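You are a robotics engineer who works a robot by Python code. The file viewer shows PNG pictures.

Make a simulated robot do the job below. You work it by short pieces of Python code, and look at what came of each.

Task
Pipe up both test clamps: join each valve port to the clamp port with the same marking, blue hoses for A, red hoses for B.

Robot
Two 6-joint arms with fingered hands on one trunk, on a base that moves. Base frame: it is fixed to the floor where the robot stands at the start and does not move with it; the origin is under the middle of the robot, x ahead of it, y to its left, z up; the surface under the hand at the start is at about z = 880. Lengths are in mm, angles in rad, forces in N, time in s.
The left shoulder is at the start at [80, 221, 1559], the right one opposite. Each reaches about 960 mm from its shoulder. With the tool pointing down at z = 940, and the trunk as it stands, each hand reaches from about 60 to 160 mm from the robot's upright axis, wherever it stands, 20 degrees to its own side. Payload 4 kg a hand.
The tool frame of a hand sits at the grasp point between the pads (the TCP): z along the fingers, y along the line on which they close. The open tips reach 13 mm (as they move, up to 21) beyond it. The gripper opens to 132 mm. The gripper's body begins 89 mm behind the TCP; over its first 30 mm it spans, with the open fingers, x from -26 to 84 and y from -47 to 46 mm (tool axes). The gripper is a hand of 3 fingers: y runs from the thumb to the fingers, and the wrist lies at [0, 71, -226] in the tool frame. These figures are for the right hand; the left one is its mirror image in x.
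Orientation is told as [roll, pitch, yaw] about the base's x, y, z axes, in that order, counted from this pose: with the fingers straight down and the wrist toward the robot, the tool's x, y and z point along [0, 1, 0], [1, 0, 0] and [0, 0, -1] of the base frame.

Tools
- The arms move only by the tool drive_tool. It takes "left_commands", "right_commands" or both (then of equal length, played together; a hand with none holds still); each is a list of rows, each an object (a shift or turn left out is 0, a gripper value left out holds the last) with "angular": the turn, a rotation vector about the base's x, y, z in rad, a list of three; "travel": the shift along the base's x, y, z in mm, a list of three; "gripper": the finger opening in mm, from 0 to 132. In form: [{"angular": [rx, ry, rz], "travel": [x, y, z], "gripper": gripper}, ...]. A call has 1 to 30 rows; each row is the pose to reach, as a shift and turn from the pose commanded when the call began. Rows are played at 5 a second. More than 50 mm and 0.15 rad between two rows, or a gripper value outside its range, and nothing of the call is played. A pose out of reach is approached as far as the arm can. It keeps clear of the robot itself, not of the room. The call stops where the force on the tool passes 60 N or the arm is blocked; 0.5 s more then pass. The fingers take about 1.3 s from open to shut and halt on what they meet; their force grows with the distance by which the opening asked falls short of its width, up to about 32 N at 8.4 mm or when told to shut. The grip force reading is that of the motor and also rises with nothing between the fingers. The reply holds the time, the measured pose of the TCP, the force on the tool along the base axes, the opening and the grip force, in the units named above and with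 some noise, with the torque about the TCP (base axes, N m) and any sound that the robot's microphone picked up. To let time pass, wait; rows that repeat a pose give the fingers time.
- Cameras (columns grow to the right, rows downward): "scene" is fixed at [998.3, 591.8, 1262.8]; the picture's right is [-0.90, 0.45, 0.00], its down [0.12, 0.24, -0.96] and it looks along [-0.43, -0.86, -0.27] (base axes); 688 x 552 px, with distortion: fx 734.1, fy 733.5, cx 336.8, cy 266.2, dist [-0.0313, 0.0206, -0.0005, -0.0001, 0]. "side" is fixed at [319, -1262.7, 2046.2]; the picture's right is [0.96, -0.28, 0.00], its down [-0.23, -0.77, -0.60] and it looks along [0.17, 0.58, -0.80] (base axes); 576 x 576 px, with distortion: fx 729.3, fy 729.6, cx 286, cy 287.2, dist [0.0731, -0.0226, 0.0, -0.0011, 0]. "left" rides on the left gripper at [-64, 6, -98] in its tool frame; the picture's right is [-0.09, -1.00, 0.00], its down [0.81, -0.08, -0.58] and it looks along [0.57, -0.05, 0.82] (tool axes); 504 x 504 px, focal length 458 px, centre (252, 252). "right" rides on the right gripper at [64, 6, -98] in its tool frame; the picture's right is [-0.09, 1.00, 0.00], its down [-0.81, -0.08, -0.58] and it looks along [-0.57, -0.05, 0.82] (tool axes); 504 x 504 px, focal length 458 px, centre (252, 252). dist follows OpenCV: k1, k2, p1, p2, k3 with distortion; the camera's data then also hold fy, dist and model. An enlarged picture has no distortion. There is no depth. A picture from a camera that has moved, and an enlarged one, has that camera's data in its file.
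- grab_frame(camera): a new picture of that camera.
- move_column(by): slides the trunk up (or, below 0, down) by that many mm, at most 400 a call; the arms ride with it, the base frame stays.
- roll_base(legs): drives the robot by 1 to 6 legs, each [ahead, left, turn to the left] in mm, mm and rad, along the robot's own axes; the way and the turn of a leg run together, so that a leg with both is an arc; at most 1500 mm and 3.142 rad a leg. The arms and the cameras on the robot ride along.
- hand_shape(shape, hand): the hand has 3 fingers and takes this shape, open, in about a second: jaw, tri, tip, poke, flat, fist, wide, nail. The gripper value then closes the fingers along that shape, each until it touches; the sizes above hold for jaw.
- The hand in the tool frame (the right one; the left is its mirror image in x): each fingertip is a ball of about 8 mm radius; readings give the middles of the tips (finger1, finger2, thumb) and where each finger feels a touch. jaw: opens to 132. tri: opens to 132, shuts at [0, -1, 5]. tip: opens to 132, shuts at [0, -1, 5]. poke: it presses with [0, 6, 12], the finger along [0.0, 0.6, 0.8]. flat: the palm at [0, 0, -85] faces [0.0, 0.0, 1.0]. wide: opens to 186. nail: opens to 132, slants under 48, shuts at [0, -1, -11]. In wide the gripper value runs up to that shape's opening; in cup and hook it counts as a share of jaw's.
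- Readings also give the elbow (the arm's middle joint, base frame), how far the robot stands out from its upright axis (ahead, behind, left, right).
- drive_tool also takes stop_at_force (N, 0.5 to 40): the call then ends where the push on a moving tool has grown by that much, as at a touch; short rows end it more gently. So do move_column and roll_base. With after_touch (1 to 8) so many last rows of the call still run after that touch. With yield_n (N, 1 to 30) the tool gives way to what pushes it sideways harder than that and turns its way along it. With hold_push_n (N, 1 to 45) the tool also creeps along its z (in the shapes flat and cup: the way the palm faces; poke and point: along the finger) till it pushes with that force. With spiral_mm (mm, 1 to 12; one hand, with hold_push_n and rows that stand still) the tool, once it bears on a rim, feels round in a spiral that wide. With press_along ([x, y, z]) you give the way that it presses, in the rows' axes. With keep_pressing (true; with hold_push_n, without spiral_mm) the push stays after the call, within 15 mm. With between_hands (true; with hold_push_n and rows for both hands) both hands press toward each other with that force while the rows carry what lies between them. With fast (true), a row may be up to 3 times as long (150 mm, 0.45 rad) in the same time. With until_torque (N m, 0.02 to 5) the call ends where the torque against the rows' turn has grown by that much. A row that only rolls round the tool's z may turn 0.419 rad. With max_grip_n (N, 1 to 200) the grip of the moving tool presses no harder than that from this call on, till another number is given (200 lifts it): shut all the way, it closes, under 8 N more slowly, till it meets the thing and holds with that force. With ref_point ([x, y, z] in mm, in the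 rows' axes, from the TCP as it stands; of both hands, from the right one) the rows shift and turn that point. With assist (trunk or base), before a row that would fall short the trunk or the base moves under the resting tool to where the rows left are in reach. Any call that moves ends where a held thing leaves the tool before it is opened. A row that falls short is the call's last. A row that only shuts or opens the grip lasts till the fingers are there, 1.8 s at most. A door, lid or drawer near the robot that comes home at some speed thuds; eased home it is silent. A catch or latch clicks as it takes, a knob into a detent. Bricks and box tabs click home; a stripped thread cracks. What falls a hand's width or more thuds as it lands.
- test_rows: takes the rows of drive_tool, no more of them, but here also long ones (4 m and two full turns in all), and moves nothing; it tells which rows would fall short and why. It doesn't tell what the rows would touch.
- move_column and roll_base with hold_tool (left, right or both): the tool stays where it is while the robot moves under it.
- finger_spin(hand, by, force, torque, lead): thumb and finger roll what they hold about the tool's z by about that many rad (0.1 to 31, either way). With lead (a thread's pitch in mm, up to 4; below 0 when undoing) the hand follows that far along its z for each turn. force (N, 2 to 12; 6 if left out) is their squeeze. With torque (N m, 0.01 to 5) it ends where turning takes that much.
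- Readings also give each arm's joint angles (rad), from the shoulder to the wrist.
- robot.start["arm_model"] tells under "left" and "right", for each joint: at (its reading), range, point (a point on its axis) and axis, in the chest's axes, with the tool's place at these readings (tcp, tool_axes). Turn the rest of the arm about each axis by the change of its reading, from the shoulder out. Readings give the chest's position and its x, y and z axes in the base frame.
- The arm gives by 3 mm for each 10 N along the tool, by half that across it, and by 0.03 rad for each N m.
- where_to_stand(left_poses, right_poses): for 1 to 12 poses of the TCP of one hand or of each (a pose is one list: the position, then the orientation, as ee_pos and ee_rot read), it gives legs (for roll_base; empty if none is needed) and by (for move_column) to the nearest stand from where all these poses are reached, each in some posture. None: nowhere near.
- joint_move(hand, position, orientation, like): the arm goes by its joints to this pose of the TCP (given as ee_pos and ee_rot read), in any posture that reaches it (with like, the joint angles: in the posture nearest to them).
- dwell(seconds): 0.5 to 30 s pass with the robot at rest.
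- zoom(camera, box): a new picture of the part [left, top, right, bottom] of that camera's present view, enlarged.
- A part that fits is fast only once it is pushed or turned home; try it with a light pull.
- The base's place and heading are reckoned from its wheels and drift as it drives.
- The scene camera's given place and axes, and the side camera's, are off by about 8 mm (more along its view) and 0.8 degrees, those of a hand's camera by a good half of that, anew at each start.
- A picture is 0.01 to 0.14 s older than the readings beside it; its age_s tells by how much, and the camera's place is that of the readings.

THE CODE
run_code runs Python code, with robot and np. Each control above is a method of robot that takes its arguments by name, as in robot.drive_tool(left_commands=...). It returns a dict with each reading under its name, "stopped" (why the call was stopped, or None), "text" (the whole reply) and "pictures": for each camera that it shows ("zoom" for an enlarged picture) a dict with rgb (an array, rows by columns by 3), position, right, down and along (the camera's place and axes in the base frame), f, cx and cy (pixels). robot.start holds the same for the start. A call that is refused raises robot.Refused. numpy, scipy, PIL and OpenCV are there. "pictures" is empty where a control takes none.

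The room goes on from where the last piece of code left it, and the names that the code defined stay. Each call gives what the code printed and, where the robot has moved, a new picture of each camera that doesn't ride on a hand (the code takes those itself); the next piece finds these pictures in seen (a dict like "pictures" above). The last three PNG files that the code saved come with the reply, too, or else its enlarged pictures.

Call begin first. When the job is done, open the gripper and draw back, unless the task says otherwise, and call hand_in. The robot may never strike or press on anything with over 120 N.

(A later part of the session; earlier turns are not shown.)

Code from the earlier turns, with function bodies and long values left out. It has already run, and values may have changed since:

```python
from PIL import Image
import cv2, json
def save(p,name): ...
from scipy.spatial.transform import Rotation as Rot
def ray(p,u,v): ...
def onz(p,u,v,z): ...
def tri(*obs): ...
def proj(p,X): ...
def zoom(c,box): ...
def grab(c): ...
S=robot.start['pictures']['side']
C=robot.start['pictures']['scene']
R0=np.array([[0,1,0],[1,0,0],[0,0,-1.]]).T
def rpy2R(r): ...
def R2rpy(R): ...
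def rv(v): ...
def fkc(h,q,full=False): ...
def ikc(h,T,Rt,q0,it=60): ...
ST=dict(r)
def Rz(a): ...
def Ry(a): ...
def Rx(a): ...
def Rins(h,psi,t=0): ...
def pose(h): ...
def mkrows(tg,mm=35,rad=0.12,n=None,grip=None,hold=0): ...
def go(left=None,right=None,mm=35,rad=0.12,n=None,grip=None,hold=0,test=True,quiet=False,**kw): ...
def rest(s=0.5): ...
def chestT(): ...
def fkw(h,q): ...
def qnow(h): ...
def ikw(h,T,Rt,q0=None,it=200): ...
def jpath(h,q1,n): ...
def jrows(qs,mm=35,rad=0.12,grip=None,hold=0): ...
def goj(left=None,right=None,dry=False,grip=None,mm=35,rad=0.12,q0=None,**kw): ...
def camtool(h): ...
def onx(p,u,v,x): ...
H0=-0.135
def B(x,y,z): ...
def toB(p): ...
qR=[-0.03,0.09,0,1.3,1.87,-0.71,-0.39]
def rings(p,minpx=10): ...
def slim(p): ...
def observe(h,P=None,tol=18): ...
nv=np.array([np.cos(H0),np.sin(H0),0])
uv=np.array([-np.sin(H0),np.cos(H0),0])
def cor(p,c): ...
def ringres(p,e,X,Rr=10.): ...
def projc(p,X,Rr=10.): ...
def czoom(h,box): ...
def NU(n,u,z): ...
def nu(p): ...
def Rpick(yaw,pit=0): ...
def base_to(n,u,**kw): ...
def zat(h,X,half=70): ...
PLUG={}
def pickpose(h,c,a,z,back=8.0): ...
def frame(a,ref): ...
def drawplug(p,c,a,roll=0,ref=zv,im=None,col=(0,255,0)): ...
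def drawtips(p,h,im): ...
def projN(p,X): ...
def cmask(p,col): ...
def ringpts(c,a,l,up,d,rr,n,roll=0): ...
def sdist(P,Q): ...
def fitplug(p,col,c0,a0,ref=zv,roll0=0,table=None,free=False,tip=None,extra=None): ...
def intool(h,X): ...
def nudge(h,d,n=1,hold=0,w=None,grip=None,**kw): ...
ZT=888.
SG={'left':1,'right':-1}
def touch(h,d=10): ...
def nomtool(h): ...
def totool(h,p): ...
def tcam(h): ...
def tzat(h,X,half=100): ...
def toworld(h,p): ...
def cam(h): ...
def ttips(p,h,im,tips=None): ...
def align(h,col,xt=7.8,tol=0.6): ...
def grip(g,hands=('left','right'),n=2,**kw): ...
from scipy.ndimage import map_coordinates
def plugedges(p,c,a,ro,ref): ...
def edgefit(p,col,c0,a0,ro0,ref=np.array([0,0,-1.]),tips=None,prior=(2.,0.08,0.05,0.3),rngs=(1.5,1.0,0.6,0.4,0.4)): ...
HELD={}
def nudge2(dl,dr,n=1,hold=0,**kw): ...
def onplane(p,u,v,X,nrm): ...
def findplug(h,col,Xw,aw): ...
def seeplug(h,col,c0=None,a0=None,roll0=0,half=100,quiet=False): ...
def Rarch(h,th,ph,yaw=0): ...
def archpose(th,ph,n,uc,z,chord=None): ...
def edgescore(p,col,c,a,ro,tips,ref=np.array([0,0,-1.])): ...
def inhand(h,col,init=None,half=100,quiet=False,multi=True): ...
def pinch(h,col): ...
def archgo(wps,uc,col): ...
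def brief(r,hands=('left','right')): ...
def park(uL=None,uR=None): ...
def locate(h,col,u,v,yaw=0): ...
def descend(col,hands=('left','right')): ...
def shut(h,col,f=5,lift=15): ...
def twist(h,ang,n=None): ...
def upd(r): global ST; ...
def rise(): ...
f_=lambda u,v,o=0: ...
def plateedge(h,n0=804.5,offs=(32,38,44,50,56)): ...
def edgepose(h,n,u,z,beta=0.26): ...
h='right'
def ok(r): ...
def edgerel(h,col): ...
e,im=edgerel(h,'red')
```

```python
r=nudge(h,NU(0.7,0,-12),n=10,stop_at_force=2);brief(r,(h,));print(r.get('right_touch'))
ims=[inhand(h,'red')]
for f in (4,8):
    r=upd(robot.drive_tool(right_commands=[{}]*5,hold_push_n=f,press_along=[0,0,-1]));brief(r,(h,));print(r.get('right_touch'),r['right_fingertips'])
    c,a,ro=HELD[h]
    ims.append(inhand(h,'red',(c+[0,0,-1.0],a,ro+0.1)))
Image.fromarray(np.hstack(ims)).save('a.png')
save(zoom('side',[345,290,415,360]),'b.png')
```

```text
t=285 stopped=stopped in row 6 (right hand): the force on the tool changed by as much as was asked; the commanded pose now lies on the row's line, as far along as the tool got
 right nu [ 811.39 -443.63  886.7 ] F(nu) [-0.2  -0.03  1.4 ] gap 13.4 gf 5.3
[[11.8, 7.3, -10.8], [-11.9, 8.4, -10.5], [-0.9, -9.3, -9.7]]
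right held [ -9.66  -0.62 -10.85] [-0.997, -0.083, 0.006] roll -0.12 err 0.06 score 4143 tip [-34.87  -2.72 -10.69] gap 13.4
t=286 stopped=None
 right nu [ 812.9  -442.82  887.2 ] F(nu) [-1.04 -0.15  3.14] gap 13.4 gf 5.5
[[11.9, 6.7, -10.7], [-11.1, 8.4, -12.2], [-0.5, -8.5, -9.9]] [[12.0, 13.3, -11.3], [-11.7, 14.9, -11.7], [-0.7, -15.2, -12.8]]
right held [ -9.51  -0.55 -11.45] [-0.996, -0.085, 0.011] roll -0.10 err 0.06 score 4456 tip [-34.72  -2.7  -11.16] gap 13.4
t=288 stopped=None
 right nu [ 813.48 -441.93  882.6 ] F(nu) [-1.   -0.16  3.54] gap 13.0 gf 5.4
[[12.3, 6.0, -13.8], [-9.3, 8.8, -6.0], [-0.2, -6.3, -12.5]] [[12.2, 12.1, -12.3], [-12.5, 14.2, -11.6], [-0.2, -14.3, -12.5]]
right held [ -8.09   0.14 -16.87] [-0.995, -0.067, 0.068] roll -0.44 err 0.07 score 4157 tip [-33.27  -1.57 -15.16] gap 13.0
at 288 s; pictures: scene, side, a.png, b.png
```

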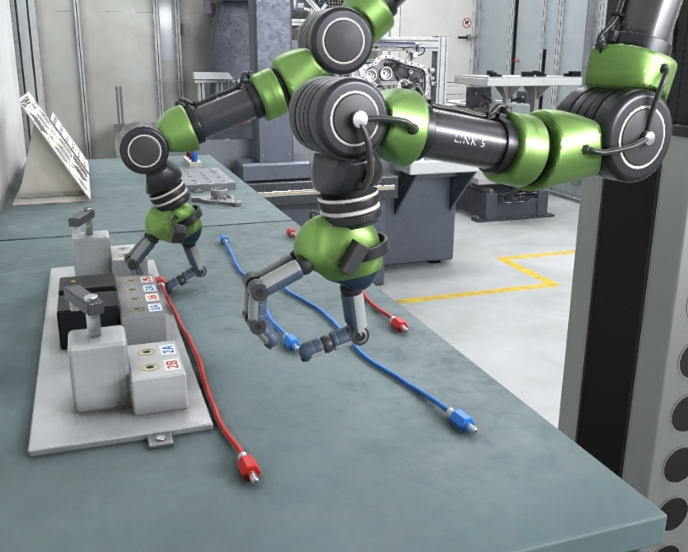

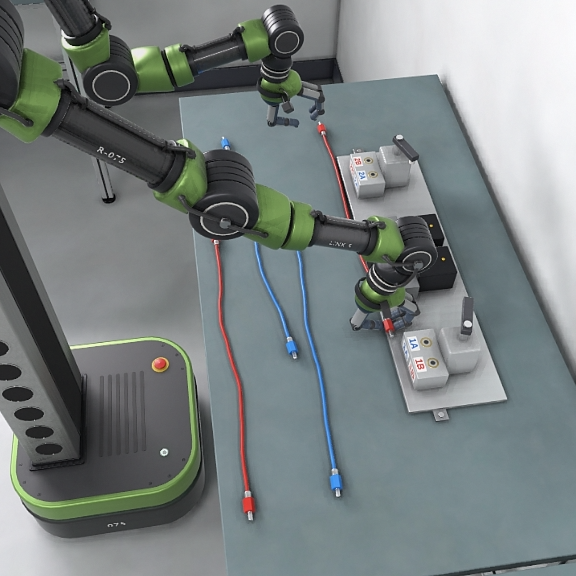

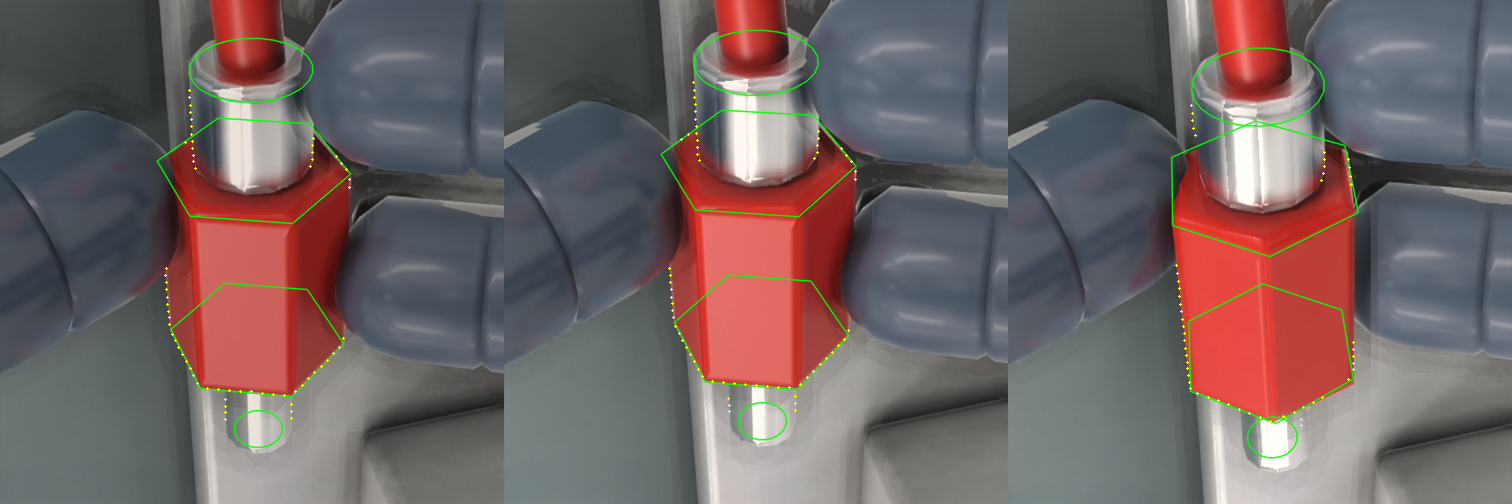

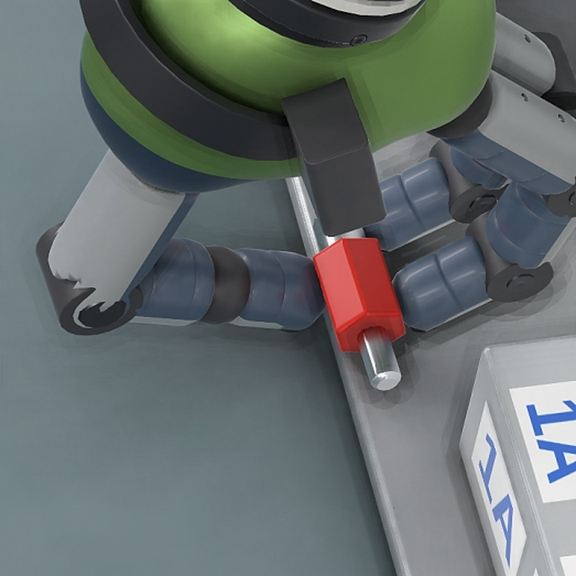

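```python
r=grip(22,(h,),n=3);brief(r,(h,))
r=nudge(h,[0,0,4],n=2,hold=1);brief(r,(h,))
def seefree(h,col,c0,ro0s=(0,0.26,0.52,-0.26),a0=None,half=105):
    p=tzat(h,c0,half);tips=ST[h+'_fingertips'];best=None
    a0=np.array([SG[h],-0.05,0.02]) if a0 is None else a0
    for ro0 in ro0s:
        try:
            c,a,ro,im,e=fitplug(p,col,np.array(c0,float),a0,ref=np.array([0,0,-1.]),free=True,roll0=ro0)
            res=edgefit(p,col,c,a,ro,tips=tips,prior=(4,0.1,0.05,0.3),rngs=(1.2,0.6,0.4))
        except Exception as ex: continue
        s=edgescore(p,col,*res[:3],tips)
        if best is None or s>best[0]:best=(s,res)
    c,a,ro,im,e=best[1];ro=(ro+np.pi/6)%(np.pi/3)-np.pi/6;T,Rr=pose(h)
    print(h,'free plug tool',c,np.round(a,3).tolist(),'roll %.2f err %.2f score %.0f'%(ro,e,best[0]),'| nu',nu(T+Rr@c),np.round(nu(Rr@a),3).tolist())
    return c,a,ro,im
c,a,ro,im=seefree(h,'red',[-9,0,-10])
Image.fromarray(np.hstack([im,grab(h)['rgb']])).save('a.png')
```

```text
t=290 stopped=None
 right nu [ 814.59 -443.4   882.2 ] F(nu) [-0.14  0.39  1.83] gap 22.6 gf 0.0
t=291 stopped=None
 right nu [ 814.82 -442.86  884.  ] F(nu) [ 0.26  0.34 -0.1 ] gap 22.2 gf 0.1
right free plug tool [ -9.38  -2.32 -14.13] [-0.999, 0.035, -0.003] roll 0.27 err 0.06 score 4651 | nu [ 809.74 -452.63  897.11] [0.113, -0.993, 0.016]
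at 291 s; pictures: scene, side, a.png
```

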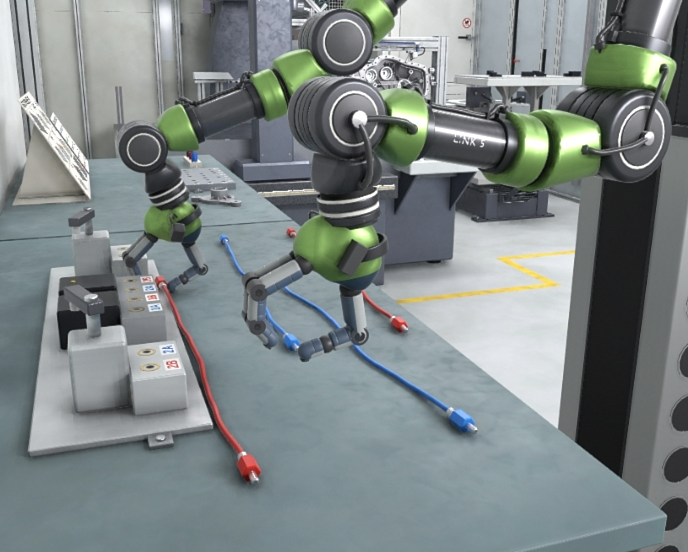

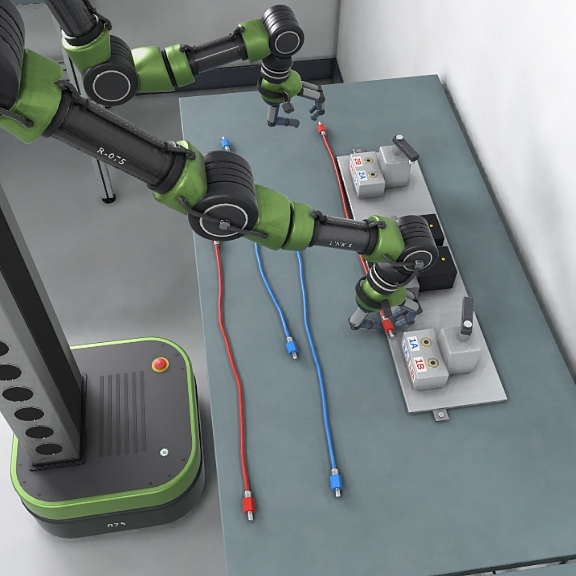

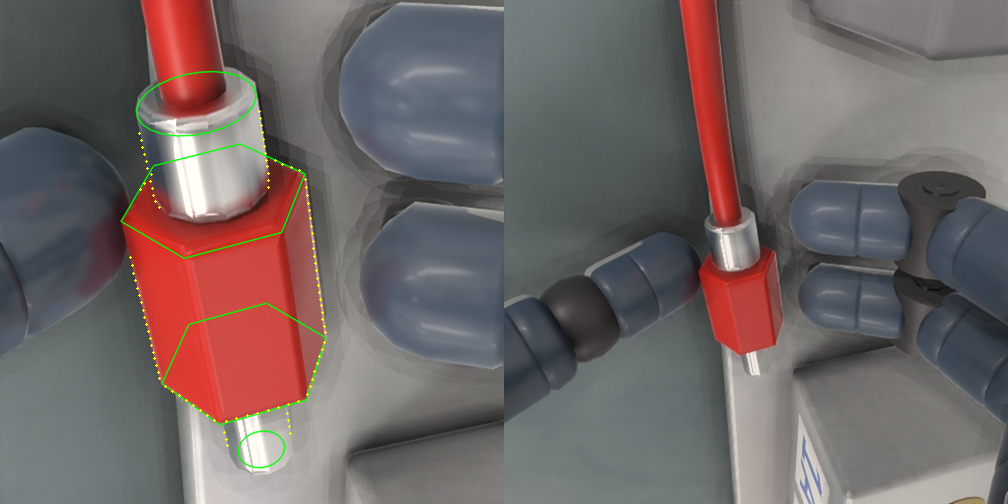

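```python
def servo_to(h,c,a,beta,ct=(8.3,-0.5,-11.7),ay=-0.05,tol=0.7):
    T,Rr=pose(h);cw=T+Rr@c;aw=Rr@a
    R1=Rpick(H0,-beta);at=R1@np.array([SG[h],ay,0]);ang=lambda v:np.arctan2(v[1],v[0])
    R1=Rz((ang(aw)-ang(at)+np.pi)%(2*np.pi)-np.pi)@R1
    ctv=np.array([ct[0]*SG[h],ct[1],ct[2]]);T1=cw-R1@ctv
    if np.linalg.norm(T1-T)>tol or Rot.from_matrix(R1@Rr.T).magnitude()>0.03:
        go(**{h:(T1,R1)},mm=3,rad=0.04,hold=1,quiet=True,stop_at_force=4)
    return ctv
grip(24,(h,),n=2)
for i in range(2):
    ct=servo_to(h,c,a,0.45);c,a,ro,im=seefree(h,'red',ct,ro0s=(0.45,0.3))
brief(ST,(h,))
Image.fromarray(np.hstack([im,grab(h)['rgb']])).save('a.png')
```

```text
right free plug tool [ -8.43   0.75 -10.65] [-0.999, -0.025, -0.023] roll 0.46 err 0.06 score 4848 | nu [ 809.5  -451.94  896.54] [0.122, -0.992, 0.013]
right free plug tool [ -8.38  -0.94 -11.71] [-0.999, -0.031, -0.031] roll 0.45 err 0.07 score 4854 | nu [ 809.7  -452.26  897.1 ] [0.129, -0.992, 0.01]
t=295 stopped=None
 right nu [ 814.13 -442.96  887.  ] F(nu) [-1.   -0.04  3.1 ] gap 24.0 gf 0.0
at 295 s; pictures: scene, side, a.png
```

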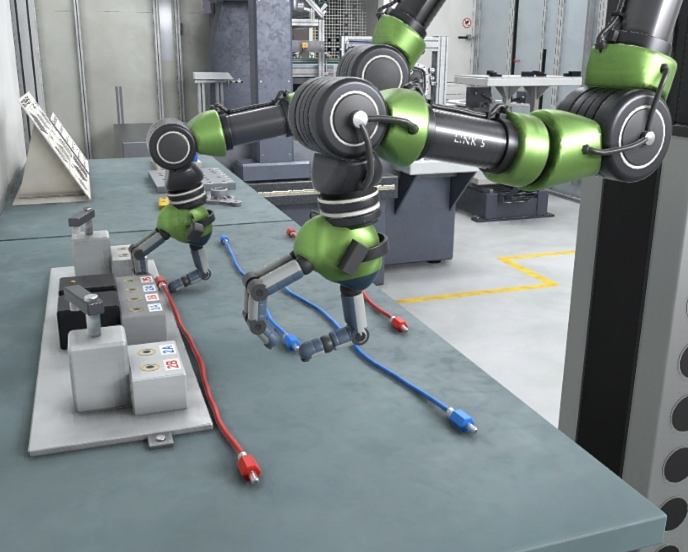

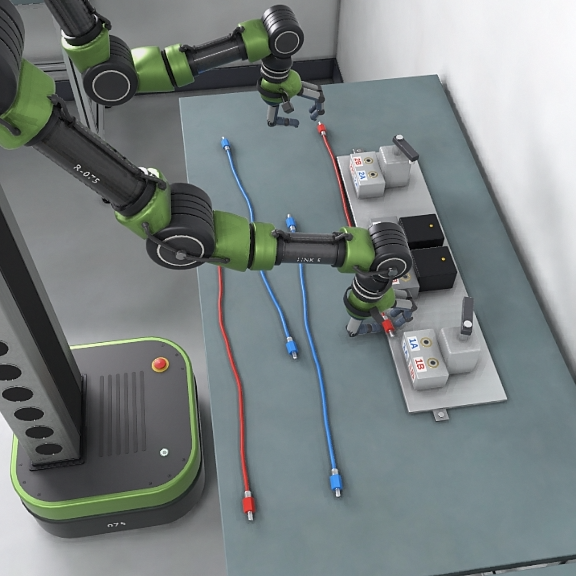

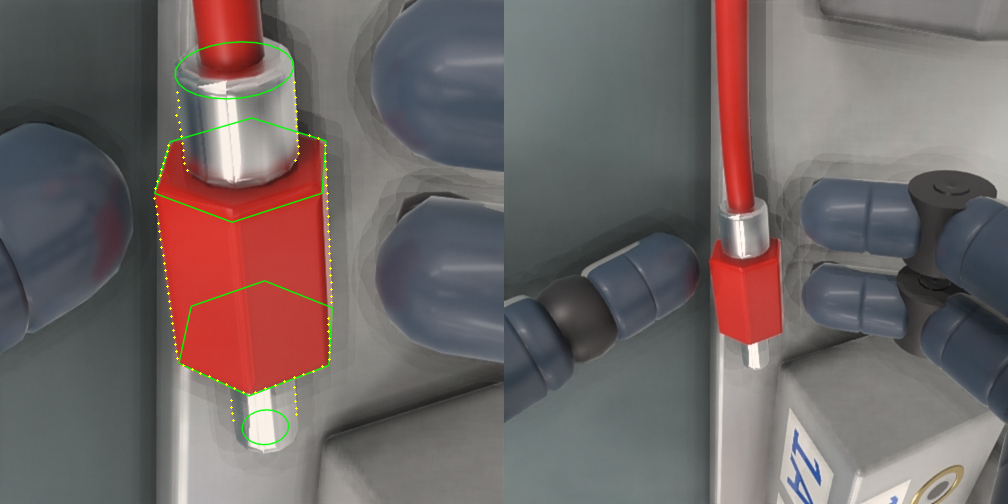

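```python
r=grip(0,(h,),n=4,max_grip_n=5);brief(r,(h,));print(r.get('right_touch'),r['right_fingertips'])
ims=[inhand(h,'red',(c,a,0.5))]
r=grip(0,(h,),n=4,max_grip_n=12);inhand(h,'red',multi=False)
r=nudge(h,NU(-3,0,8),n=3,hold=1);brief(r,(h,));ims.append(inhand(h,'red',multi=False))
r=grip(0,(h,),n=5,max_grip_n=20);brief(r,(h,));print(r.get('right_touch'),r['right_fingertips'])
ims.append(inhand(h,'red'))
Image.fromarray(np.hstack(ims)).save('a.png')
```

```text
t=296 stopped=None
 right nu [ 814.17 -442.55  886.8 ] F(nu) [-0.41 -0.21  0.86] gap 11.2 gf 4.7
[[12.3, 5.2, -11.0], [-10.7, 7.1, -10.7], [0.2, -7.9, -12.4]] [[12.0, 12.4, -11.4], [-12.0, 13.4, -10.9], [-0.3, -15.7, -12.0]]
right held [ -8.71  -0.38 -13.04] [-0.994, -0.051, -0.095] roll 0.46 err 0.12 score 4380 tip [-33.86  -1.67 -15.44] gap 11.2
right held [ -8.2   -0.08 -13.69] [-0.994, -0.059, -0.086] roll 0.54 err 0.05 score 4030 tip [-33.36  -1.58 -15.88] gap 10.6
t=299 stopped=None
 right nu [ 811.09 -442.16  895.4 ] F(nu) [0.2  0.03 0.3 ] gap 10.6 gf 12.2
right held [ -8.28  -0.11 -13.66] [-0.994, -0.061, -0.086] roll 0.55 err 0.07 score 4050 tip [-33.44  -1.64 -15.84] gap 10.6
t=300 stopped=None
 right nu [ 811.25 -441.83  895.4 ] F(nu) [ 0.19 -0.27 -0.46] gap 10.2 gf 20.1
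[[12.1, 7.1, -10.5], [-10.9, 8.7, -10.5], [-0.8, -7.1, -13.1]] [[11.9, 11.5, -10.1], [-12.0, 13.4, -10.9], [-0.1, -12.7, -12.5]]
right held [ -8.16   0.38 -14.27] [-0.991, -0.044, -0.124] roll 0.62 err 0.10 score 4021 tip [-33.24  -0.75 -17.4 ] gap 10.2
at 300 s; pictures: scene, side, a.png
```

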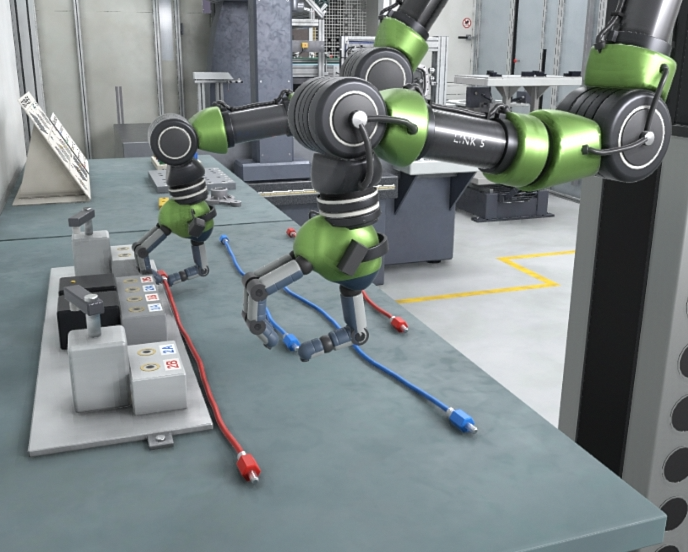

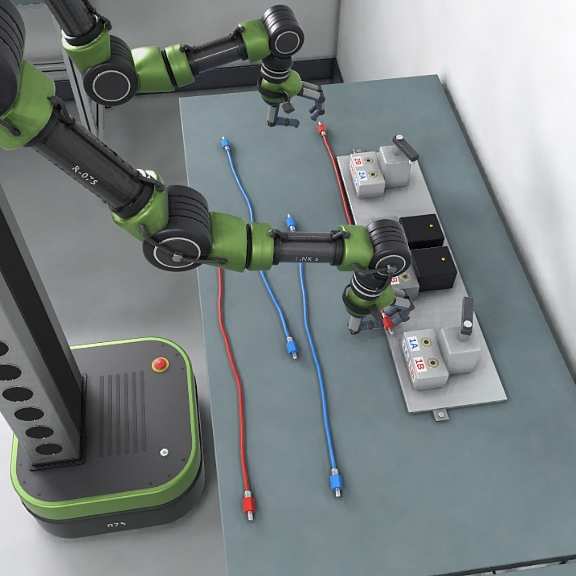

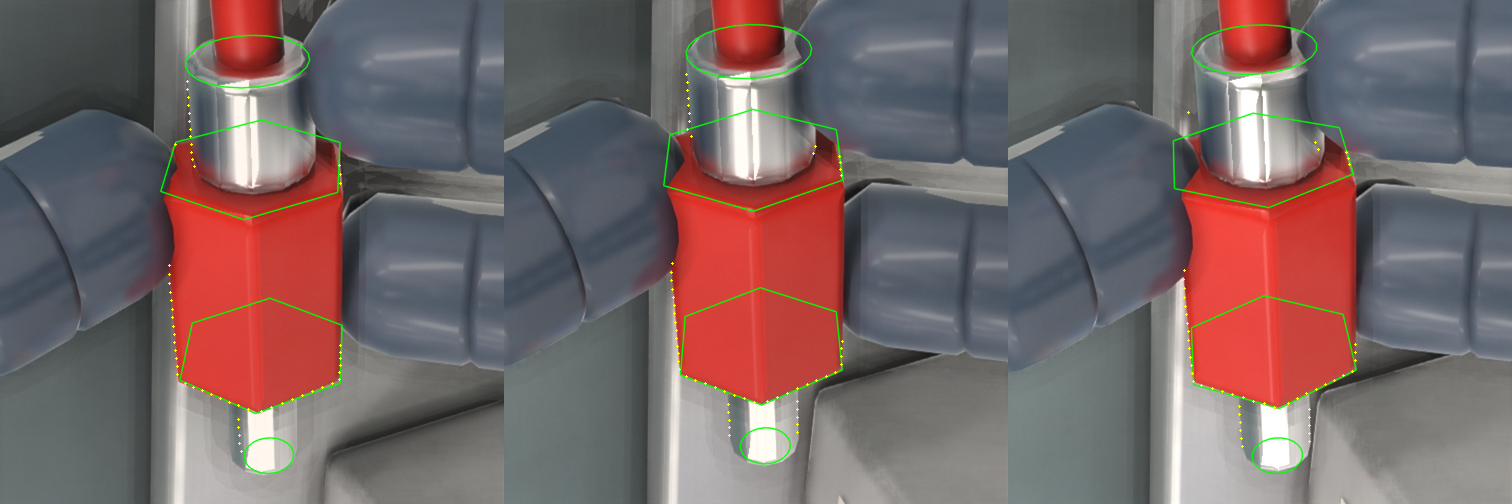

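```python
r=grip(0,(h,),n=3,max_grip_n=12)
ok(goj(right=(NU(775,-450,908),Rpick(H0,-0.4)),mm=10,rad=0.05))
ok(upd(robot.move_column(by=ST['trunk travel left (down, up)'][1]-3)))
ok(goj(right=(NU(715,-495,925),Rpick(H0,-0.3)),mm=12,rad=0.05))
ok(base_to(170,-435));brief(ST)
im=inhand(h,'red',multi=False)
Image.fromarray(np.hstack([grab('left')['rgb'],im])).save('a.png')
```

```text
t=302 stopped=None
 right nu [ 774.27 -449.68  907.2 ] F(nu) [-0.75  0.3  -0.5 ] gap 10.1 gf 11.9
t=306 stopped=None
 right nu [ 712.65 -495.29  926.8 ] F(nu) [ 0.1   0.01 -0.3 ] gap 10.1 gf 12.4
base [ 172.26 -434.57    0.  ] -0.139 None
t=308 stopped=None
 left nu [ 745.14 -161.68 1019.6 ] F(nu) [-0.07  0.5   0.2 ] gap 28.2 gf 0.0
 right nu [ 721.81 -718.08  926.2 ] F(nu) [-0.16 -0.32 -0.5 ] gap 10.1 gf 12.1
right held [ -8.57   0.25 -13.39] [-0.995, -0.056, -0.079] roll 0.62 err 0.07 score 4074 tip [-33.75  -1.16 -15.39] gap 10.1
at 308 s; pictures: scene, side, a.png
```

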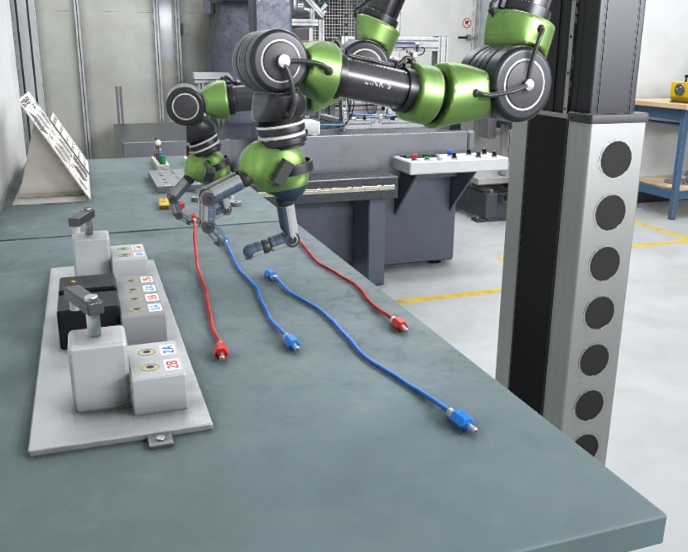

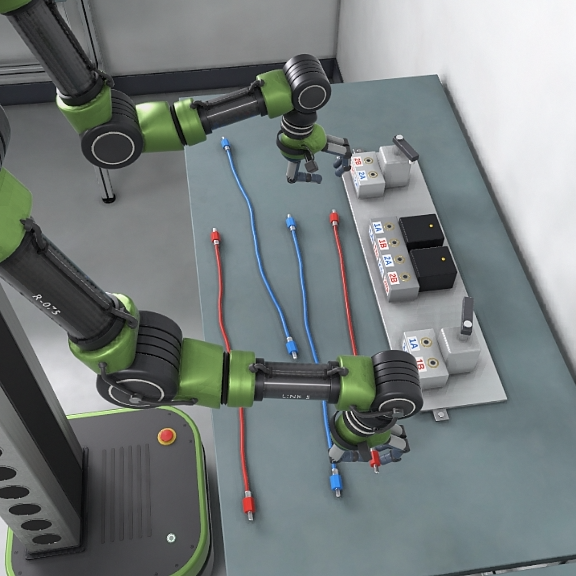

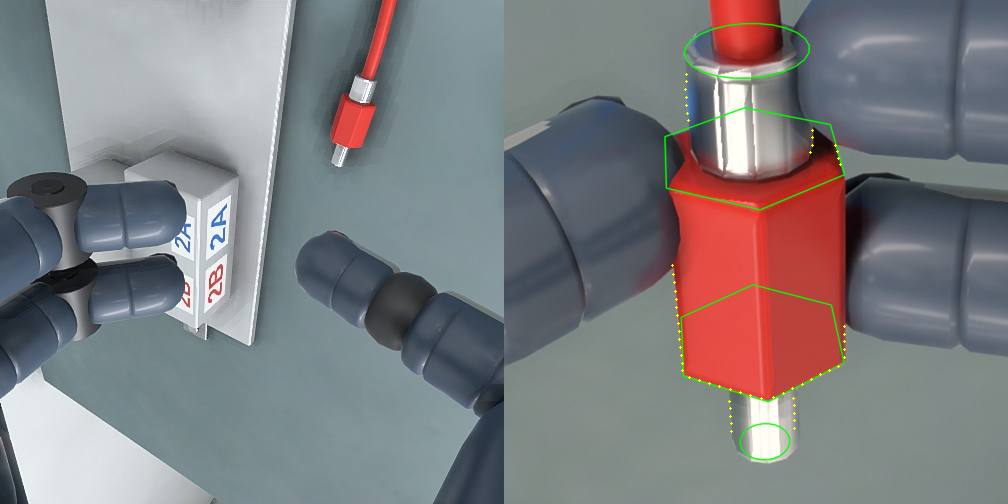

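```python
Xl=onz(cam('left'),354,122,ZT);print(nu(Xl))
ok(goj(right=(NU(712,-714,950),Rpick(H0,-0.45)),mm=12,rad=0.05))
ok(base_to(197,-435))
ok(goj(left=(NU(760,-165,935),Rpick(H0,-0.2))));rest()
im=findplug('left','red',Xl,uv);print(plateedge('left',offs=(-30,-20,-10,0))[:2])
Image.fromarray(np.hstack([im,grab('left')['rgb']])).save('a.png')
```

```text
[ 759.36 -156.62  888.  ]
t=310 stopped=None
 right nu [ 712.03 -713.66  950.  ] F(nu) [ 0.88  0.22 -0.6 ] gap 10.1 gf 11.5
base [ 195.8  -433.29    0.  ] -0.13 None
t=313 stopped=None
 left nu [ 764.02 -165.48  934.8 ] F(nu) [ 0.03  0.51 -0.3 ] gap 28.1 gf 0.0
left plug [ 760.95 -154.06  886.17] [0.103, 0.995, -0.001] err 0.08
(804.6000000000032, array([804.7, 804.7, 804.5, 804.5]))
at 313 s; pictures: scene, side, a.png
```

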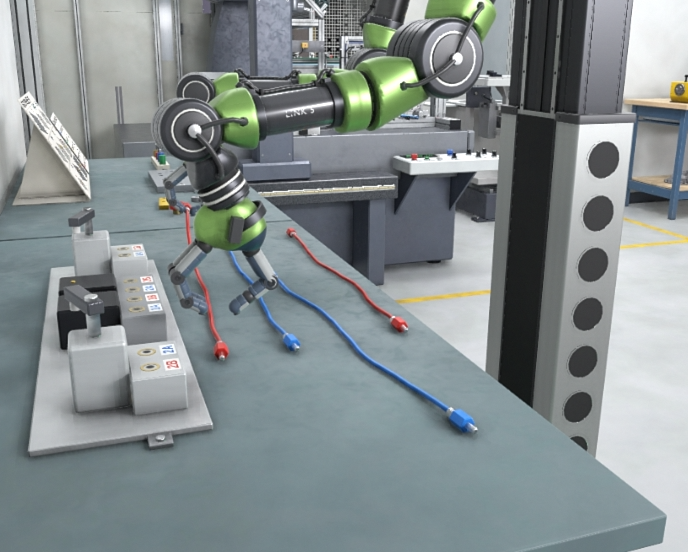

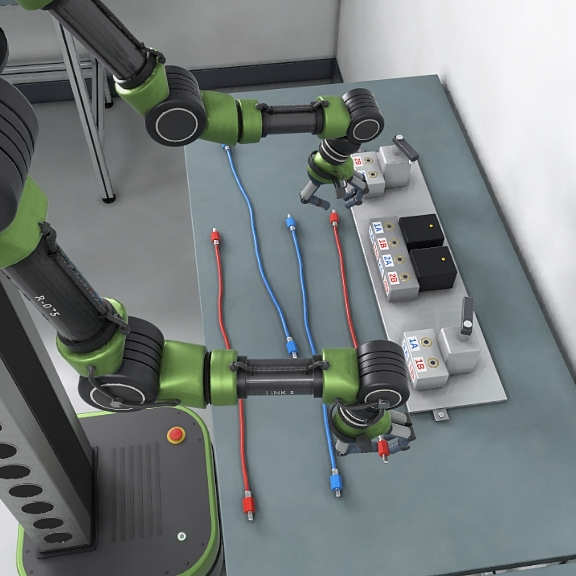

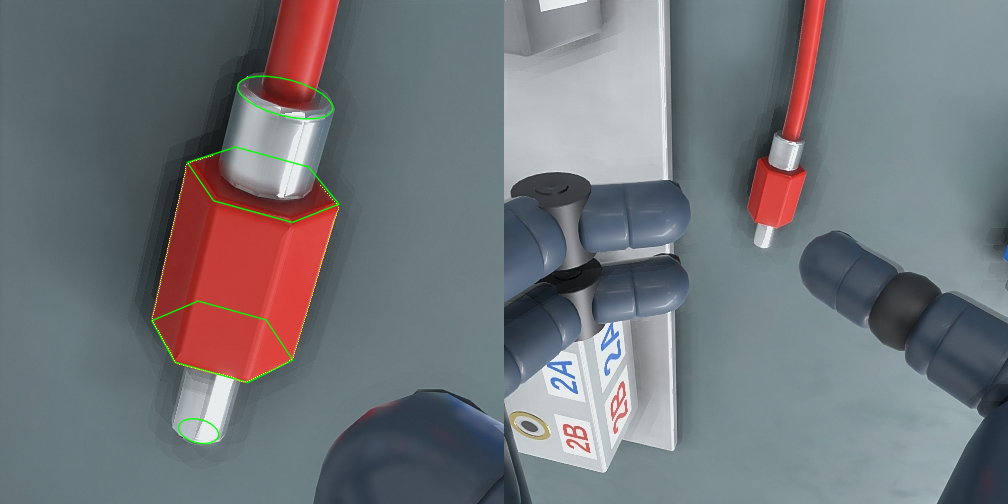

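```python
p=cam('left');print('valve corner',nu(onz(p,41,55,888)),nu(onz(p,97,33,888)))
def descend(col,hands=('left','right'),gap=26):
    tg={h:pickpose(h,*PLUG[h],922,back=8.3) for h in hands}
    goj(**tg,grip=gap)
    r=upd(robot.move_column(by=-30))
    for h in hands:
        align(h,col,xt=8.3);nudge(h,[0,0,885-pose(h)[0][2]],n=3,stop_at_force=2);align(h,col,xt=8.3,tol=0.9)
def pinch(h,col):
    touch(h,10)
    r=upd(robot.drive_tool(**{h+'_commands':[{}]*4},hold_push_n=4.5))
    c,a,ro,im,p=seeplug(h,col)
    if c[2]>-8.5 or abs(c[0]*SG[h]-8.0)>2.5: Image.fromarray(im).save('a.png');raise RuntimeError('check')
    r=upd(robot.drive_tool(**{h+'_commands':[{'gripper':0}]*4},hold_push_n=4.5,max_grip_n=4.5));print(r[h+'_fingertips'],r[h+'_finger_gap'],r[h+'_grip_force'])
    ok(nudge(h,NU(0,0,12),n=3,hold=1))
    return inhand(h,col,(c*[1,0,1],a,ro))
h='left'
descend('red',(h,));im0=pinch(h,'red')
print(ikw(h,*edgepose(h,810.5,-150,902,0.1))[:2])
Image.fromarray(im0).save('a.png')
```

```text
valve corner [ 847.83 -191.32  888.  ] [ 826.03 -201.29  888.  ]
t=315 stopped=None
 left nu [ 761.17 -161.52  921.9 ] F(nu) [-0.65 -0.39 -0.7 ] gap 26.1 gf 0.1
left plug in tool [14.43 -1.51  3.77] [0.998, 0.056, 0.04] roll -0.01 err 0.06
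left plug in tool [ 9.56  0.51 -2.73] [0.998, 0.058, 0.034] roll -0.01 err 0.06
left touch True [733.7, -255.7, 880.0] [-0.9, 0.1, 0.2]
left plug in tool [ 8.06 -0.45 -9.93] [0.998, 0.056, 0.036] roll -0.01 err 0.06
[[-11.8, 12.6, -11.3], [12.4, 16.3, -10.8], [0.1, -15.1, -12.2]] 12.9 4.2
Traceback (most recent call last):
  File "code68", line 18, in <module>
    descend('red',(h,));im0=pinch(h,'red')
                            ~~~~~^^^^^^^^^
  File "code68", line 15, in pinch
    ok(nudge(h,NU(0,0,12),n=3,hold=1))
    ~~^^^^^^^^^^^^^^^^^^^^^^^^^^^^^^^^
  File "code61", line 3, in ok
    if r['stopped']: raise RuntimeError(r['stopped'])
                     ^^^^^^^^^^^^^^^^^^^^^^^^^^^^^^^^
RuntimeError: stopped in row 4 (left hand): the held thing left the tool; the commanded pose is now the measured one
at 326 s; pictures: scene, side, 638_zoom.png, 641_zoom.png, 645_zoom.png
```

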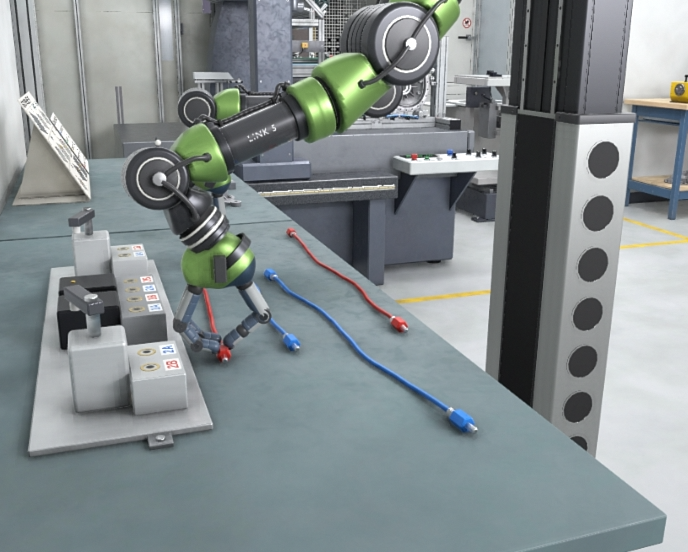

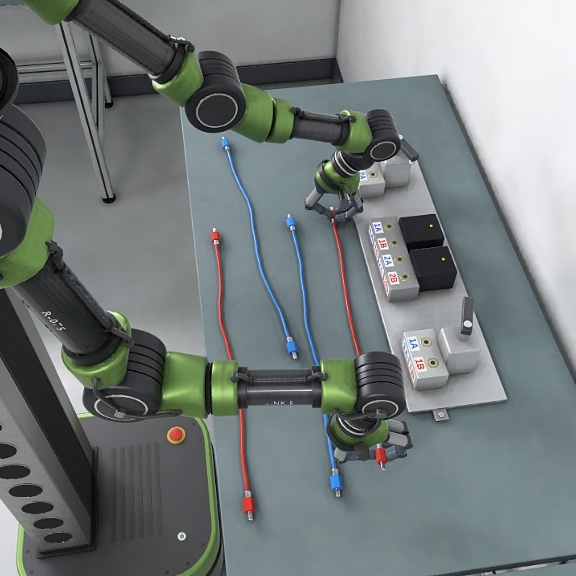

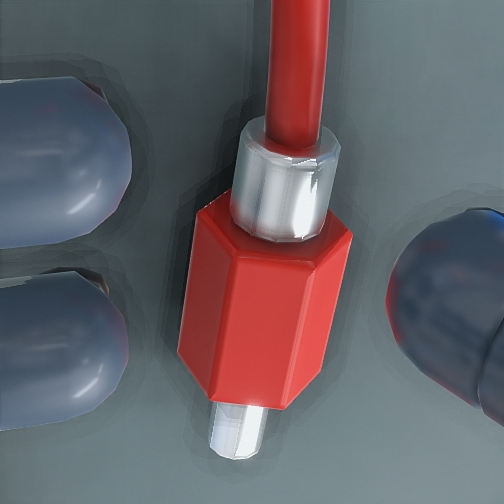

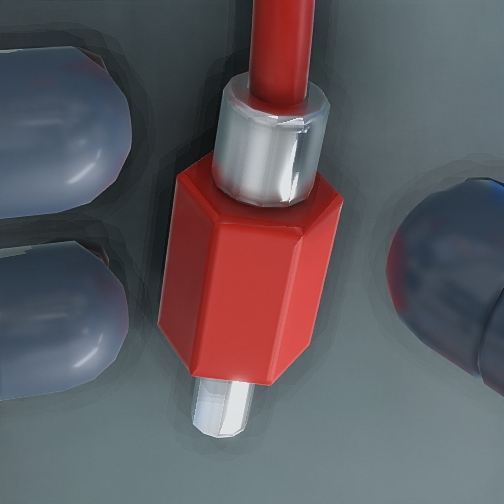

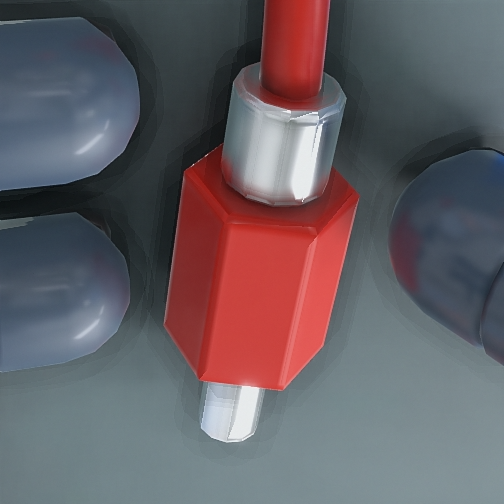

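```python
HELD.pop('left',None)
grip(28,('left',),n=3)
nudge('left',[0,0,6],n=2)
ok(upd(robot.move_column(by=ST['trunk travel left (down, up)'][1]-3)))
ok(goj(left=(NU(745,-150,1015),Rpick(H0,-0.55))))
q=qnow('right');c0=np.array([5.,0,1582])
for x,y,z,pt in [(550,-227,1100,-0.9),(560,-227,1240,-1.3),(570,-220,1350,-1.5),(570,-90,1440,-1.57),(570,-90,1520,-1.57)]:
    q,e,P=ikc('right',np.array([x,y,z])-c0,Ry(pt)@R0,q,200);print(x,y,z,q,round(e,1),P[2]+c0,P[4]+c0)
q=np.array(qR)
for x,y,z in [(570,150,1060),(570,30,1040),(600,30,1040)]:
    q,e,P=ikc('left',np.array([x,y,z])-c0,Rins('left',0),q,200);print(x,y,z,q,round(e,1),P[2]+c0,P[4]+c0)
```

```text
t=332 stopped=None
 left nu [ 746.7  -150.87 1015.1 ] F(nu) [-0.92 -0.63 -0.4 ] gap 27.7 gf 0.1
550 -227 1100 [ 0.02 -0.09  0.    2.03  0.   -1.74 -0.02] 0.1 [  85.09 -220.91 1205.55] [ 417.19 -226.99 1295.66]
560 -227 1240 [ 0.02 -0.16  0.    2.33  0.01 -1.57 -0.02] 0.0 [  58.17 -220.32 1206.11] [ 361.54 -227.02 1368.48]
570 -220 1350 [-0.   -0.06  0.    2.48 -0.   -1.61  0.  ] 0.0 [  94.56 -220.79 1205.81] [ 349.97 -220.02 1436.49]
570 -90 1440 [-0.46  0.19  0.    2.49 -0.36 -1.84  0.21] 0.0 [ 177.45 -173.06 1221.63] [ 344.45  -90.04 1510.88]
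570 -90 1520 [-0.46  0.45  0.    2.52 -0.41 -2.01  0.09] 39.2 [ 256.17 -133.85 1261.09] [ 343.26  -90.07 1591.16]
570 150 1060 [-0.   -0.23  0.    1.46  1.94 -0.76 -0.5 ] 0.0 [  33.84  220.83 1208.26] [ 344.36  220.72 1060.07]
570 30 1040 [-0.43 -0.13  0.    1.31  2.51 -0.47 -1.  ] 0.1 [  69.87  225.75 1205.65] [ 344.36  100.74 1040.07]
600 30 1040 [-0.39 -0.06  0.    1.23  2.45 -0.49 -0.94] 0.0 [  95.31  214.82 1205.88] [ 374.38  100.75 1040.08]
at 332 s; pictures: scene, side
```

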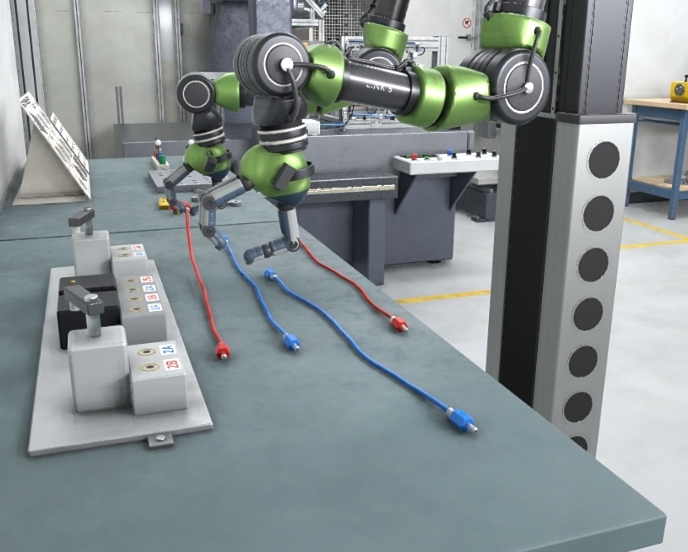

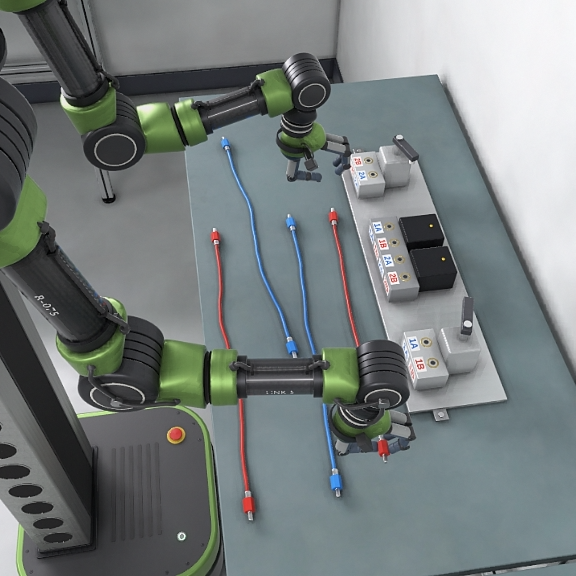

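```python
goj(left=(B(560,320,1120),Rins('left',H0)),q0={'left':qR})
def hoist(x,y,z,pt,th=0): return ok(goj(right=(B(x,y,z),Rarch('right',th,pt)),mm=25,rad=0.08))
hoist(550,-240,1080,0.9)
ok(base_to(190,-330))
hoist(560,-227,1220,1.3)
ok(base_to(180,-210))
hoist(575,-200,1340,1.6)
im=inhand('right','red',multi=False);Image.fromarray(im).save('a.png')
```

```text
t=336 stopped=None
 left nu [ 751.3 -111.9 1121. ] F(nu) [-0.45  0.34 -0.3 ] gap 27.7 gf 0.2
t=337 stopped=None
 right nu [ 748.93 -668.79 1081.1 ] F(nu) [ 0.31 -0.77  0.  ] gap 10.0 gf 12.0
base [ 188.72 -331.42    0.  ] -0.136 None
t=342 stopped=None
 right nu [ 748.47 -558.44 1220.6 ] F(nu) [-0.56  0.43 -0.4 ] gap 10.0 gf 12.2
base [ 182.28 -208.97    0.  ] -0.132 None
t=346 stopped=None
 right nu [ 759.21 -405.71 1341.6 ] F(nu) [0.4  0.05 0.6 ] gap 10.0 gf 12.0
right held [ -8.78   0.48 -13.19] [-0.991, -0.022, -0.131] roll 0.67 err 0.06 score 3867 tip [-33.86  -0.08 -16.49] gap 10.0
at 346 s; pictures: scene, side, a.png
```

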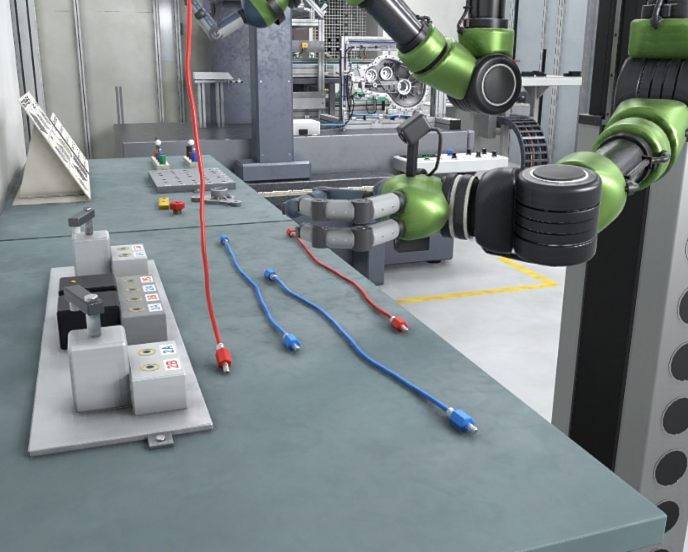

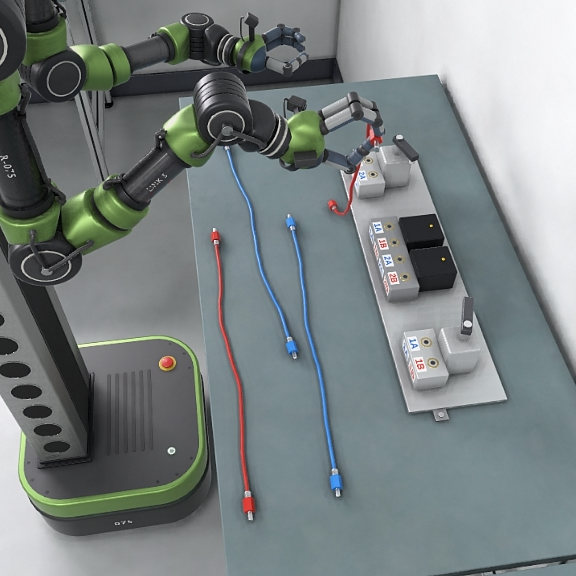

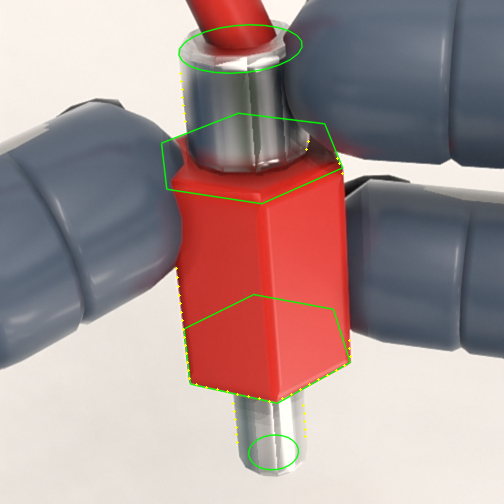

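```python
hoist(585,-100,1430,1.75)
hoist(590,-80,1520,1.95)
rest(2)
def dangle(col):
    out=[]
    for c in ('scene','side'):
        p=grab(c);out.append(p)
    return out
sc_,sd_=dangle('red')
im=inhand('right','red',multi=False)
```

```text
t=348 stopped=None
 right nu [ 766.33 -308.77 1430.  ] F(nu) [-0.59 -0.89 -0.8 ] gap 10.0 gf 12.0
t=350 stopped=None
 right nu [ 772.41 -285.94 1520.4 ] F(nu) [0.71 0.7  0.2 ] gap 10.0 gf 11.9
right held [ -8.8    0.52 -12.91] [-0.991, -0.015, -0.136] roll 0.67 err 0.06 score 3805 tip [-33.86   0.14 -16.35] gap 10.0
at 353 s; pictures: scene, side, 674_zoom.png
```

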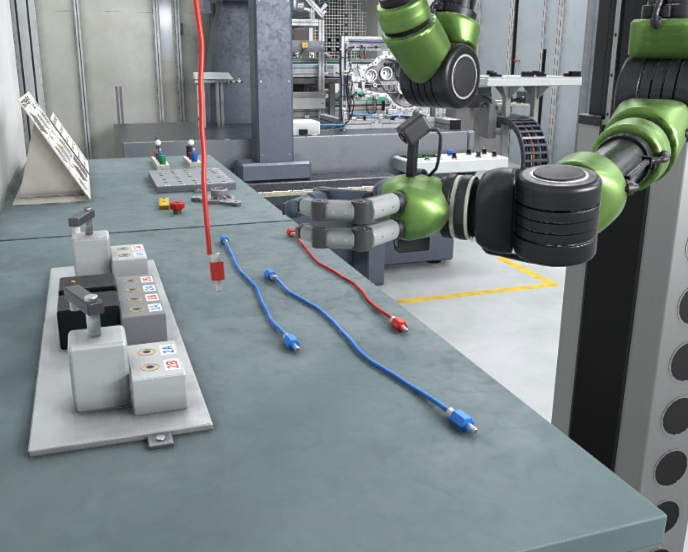

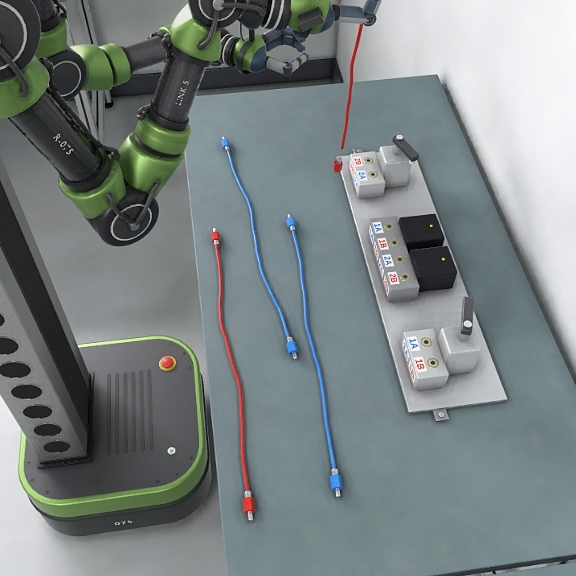

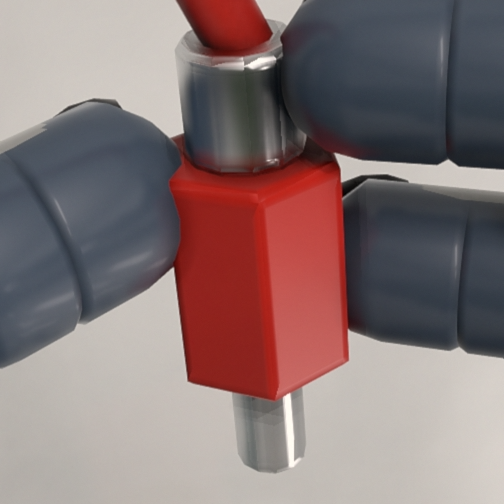

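```python
def blobnear(p,col,uv0,rad=45):
    m=cmask(p,col);dt=cv2.distanceTransform(m,cv2.DIST_L2,5);yy,xx=np.mgrid[:m.shape[0],:m.shape[1]]
    w=dt*(((xx-uv0[0])**2+(yy-uv0[1])**2)<rad**2);k=w>0.8*w.max();return np.array([xx[k].mean(),yy[k].mean()])
for i in range(12):
    r=rest(0.5 if i<6 or i>6 else 6)
    a_=blobnear(grab('scene'),'red',(212,270),40);b_=blobnear(grab('side'),'red',(342,163),16)
    print(r['clock'],a_,b_,nu(tri((C,*a_),(S,*b_))[0]))
```

```text
356.2 [189.95 262.85] [348.89 163.78] [ 788.29 -161.16 1024.66]
357.2 [194.  271.5] [356.88 162.12] [ 796.09 -151.49 1017.66]
358.1 [211.74 270.74] [342.25 165.75] [ 769.66 -155.11 1015.17]
359.0 [199.5 262.5] [345.2  157.73] [ 780.91 -147.03 1028.41]
359.9 [191.05 267.85] [354.61 163.28] [ 794.45 -156.92 1020.36]
360.9 [206.  271.5] [348.25 172.75] [ 776.66 -171.56 1010.43]
367.3 [204.52 270.17] [346.5 177.5] [ 773.89 -182.76 1008.77]
368.2 [201.8 267.7] [347.69 156.46] [ 783.62 -139.65 1024.26]
369.1 [196.24 266.65] [351.17 161.44] [ 788.32 -152.91 1022.45]
370.0 [200.35 269.3 ] [352.22 163.33] [ 786.79 -154.65 1018.73]
370.9 [203.24 268.65] [345.5 178. ] [ 773.2  -185.16 1009.99]
371.9 [199.05 266.85] [349.22 158.22] [ 785.92 -144.94 1024.1 ]
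at 372 s; pictures: scene, side
```

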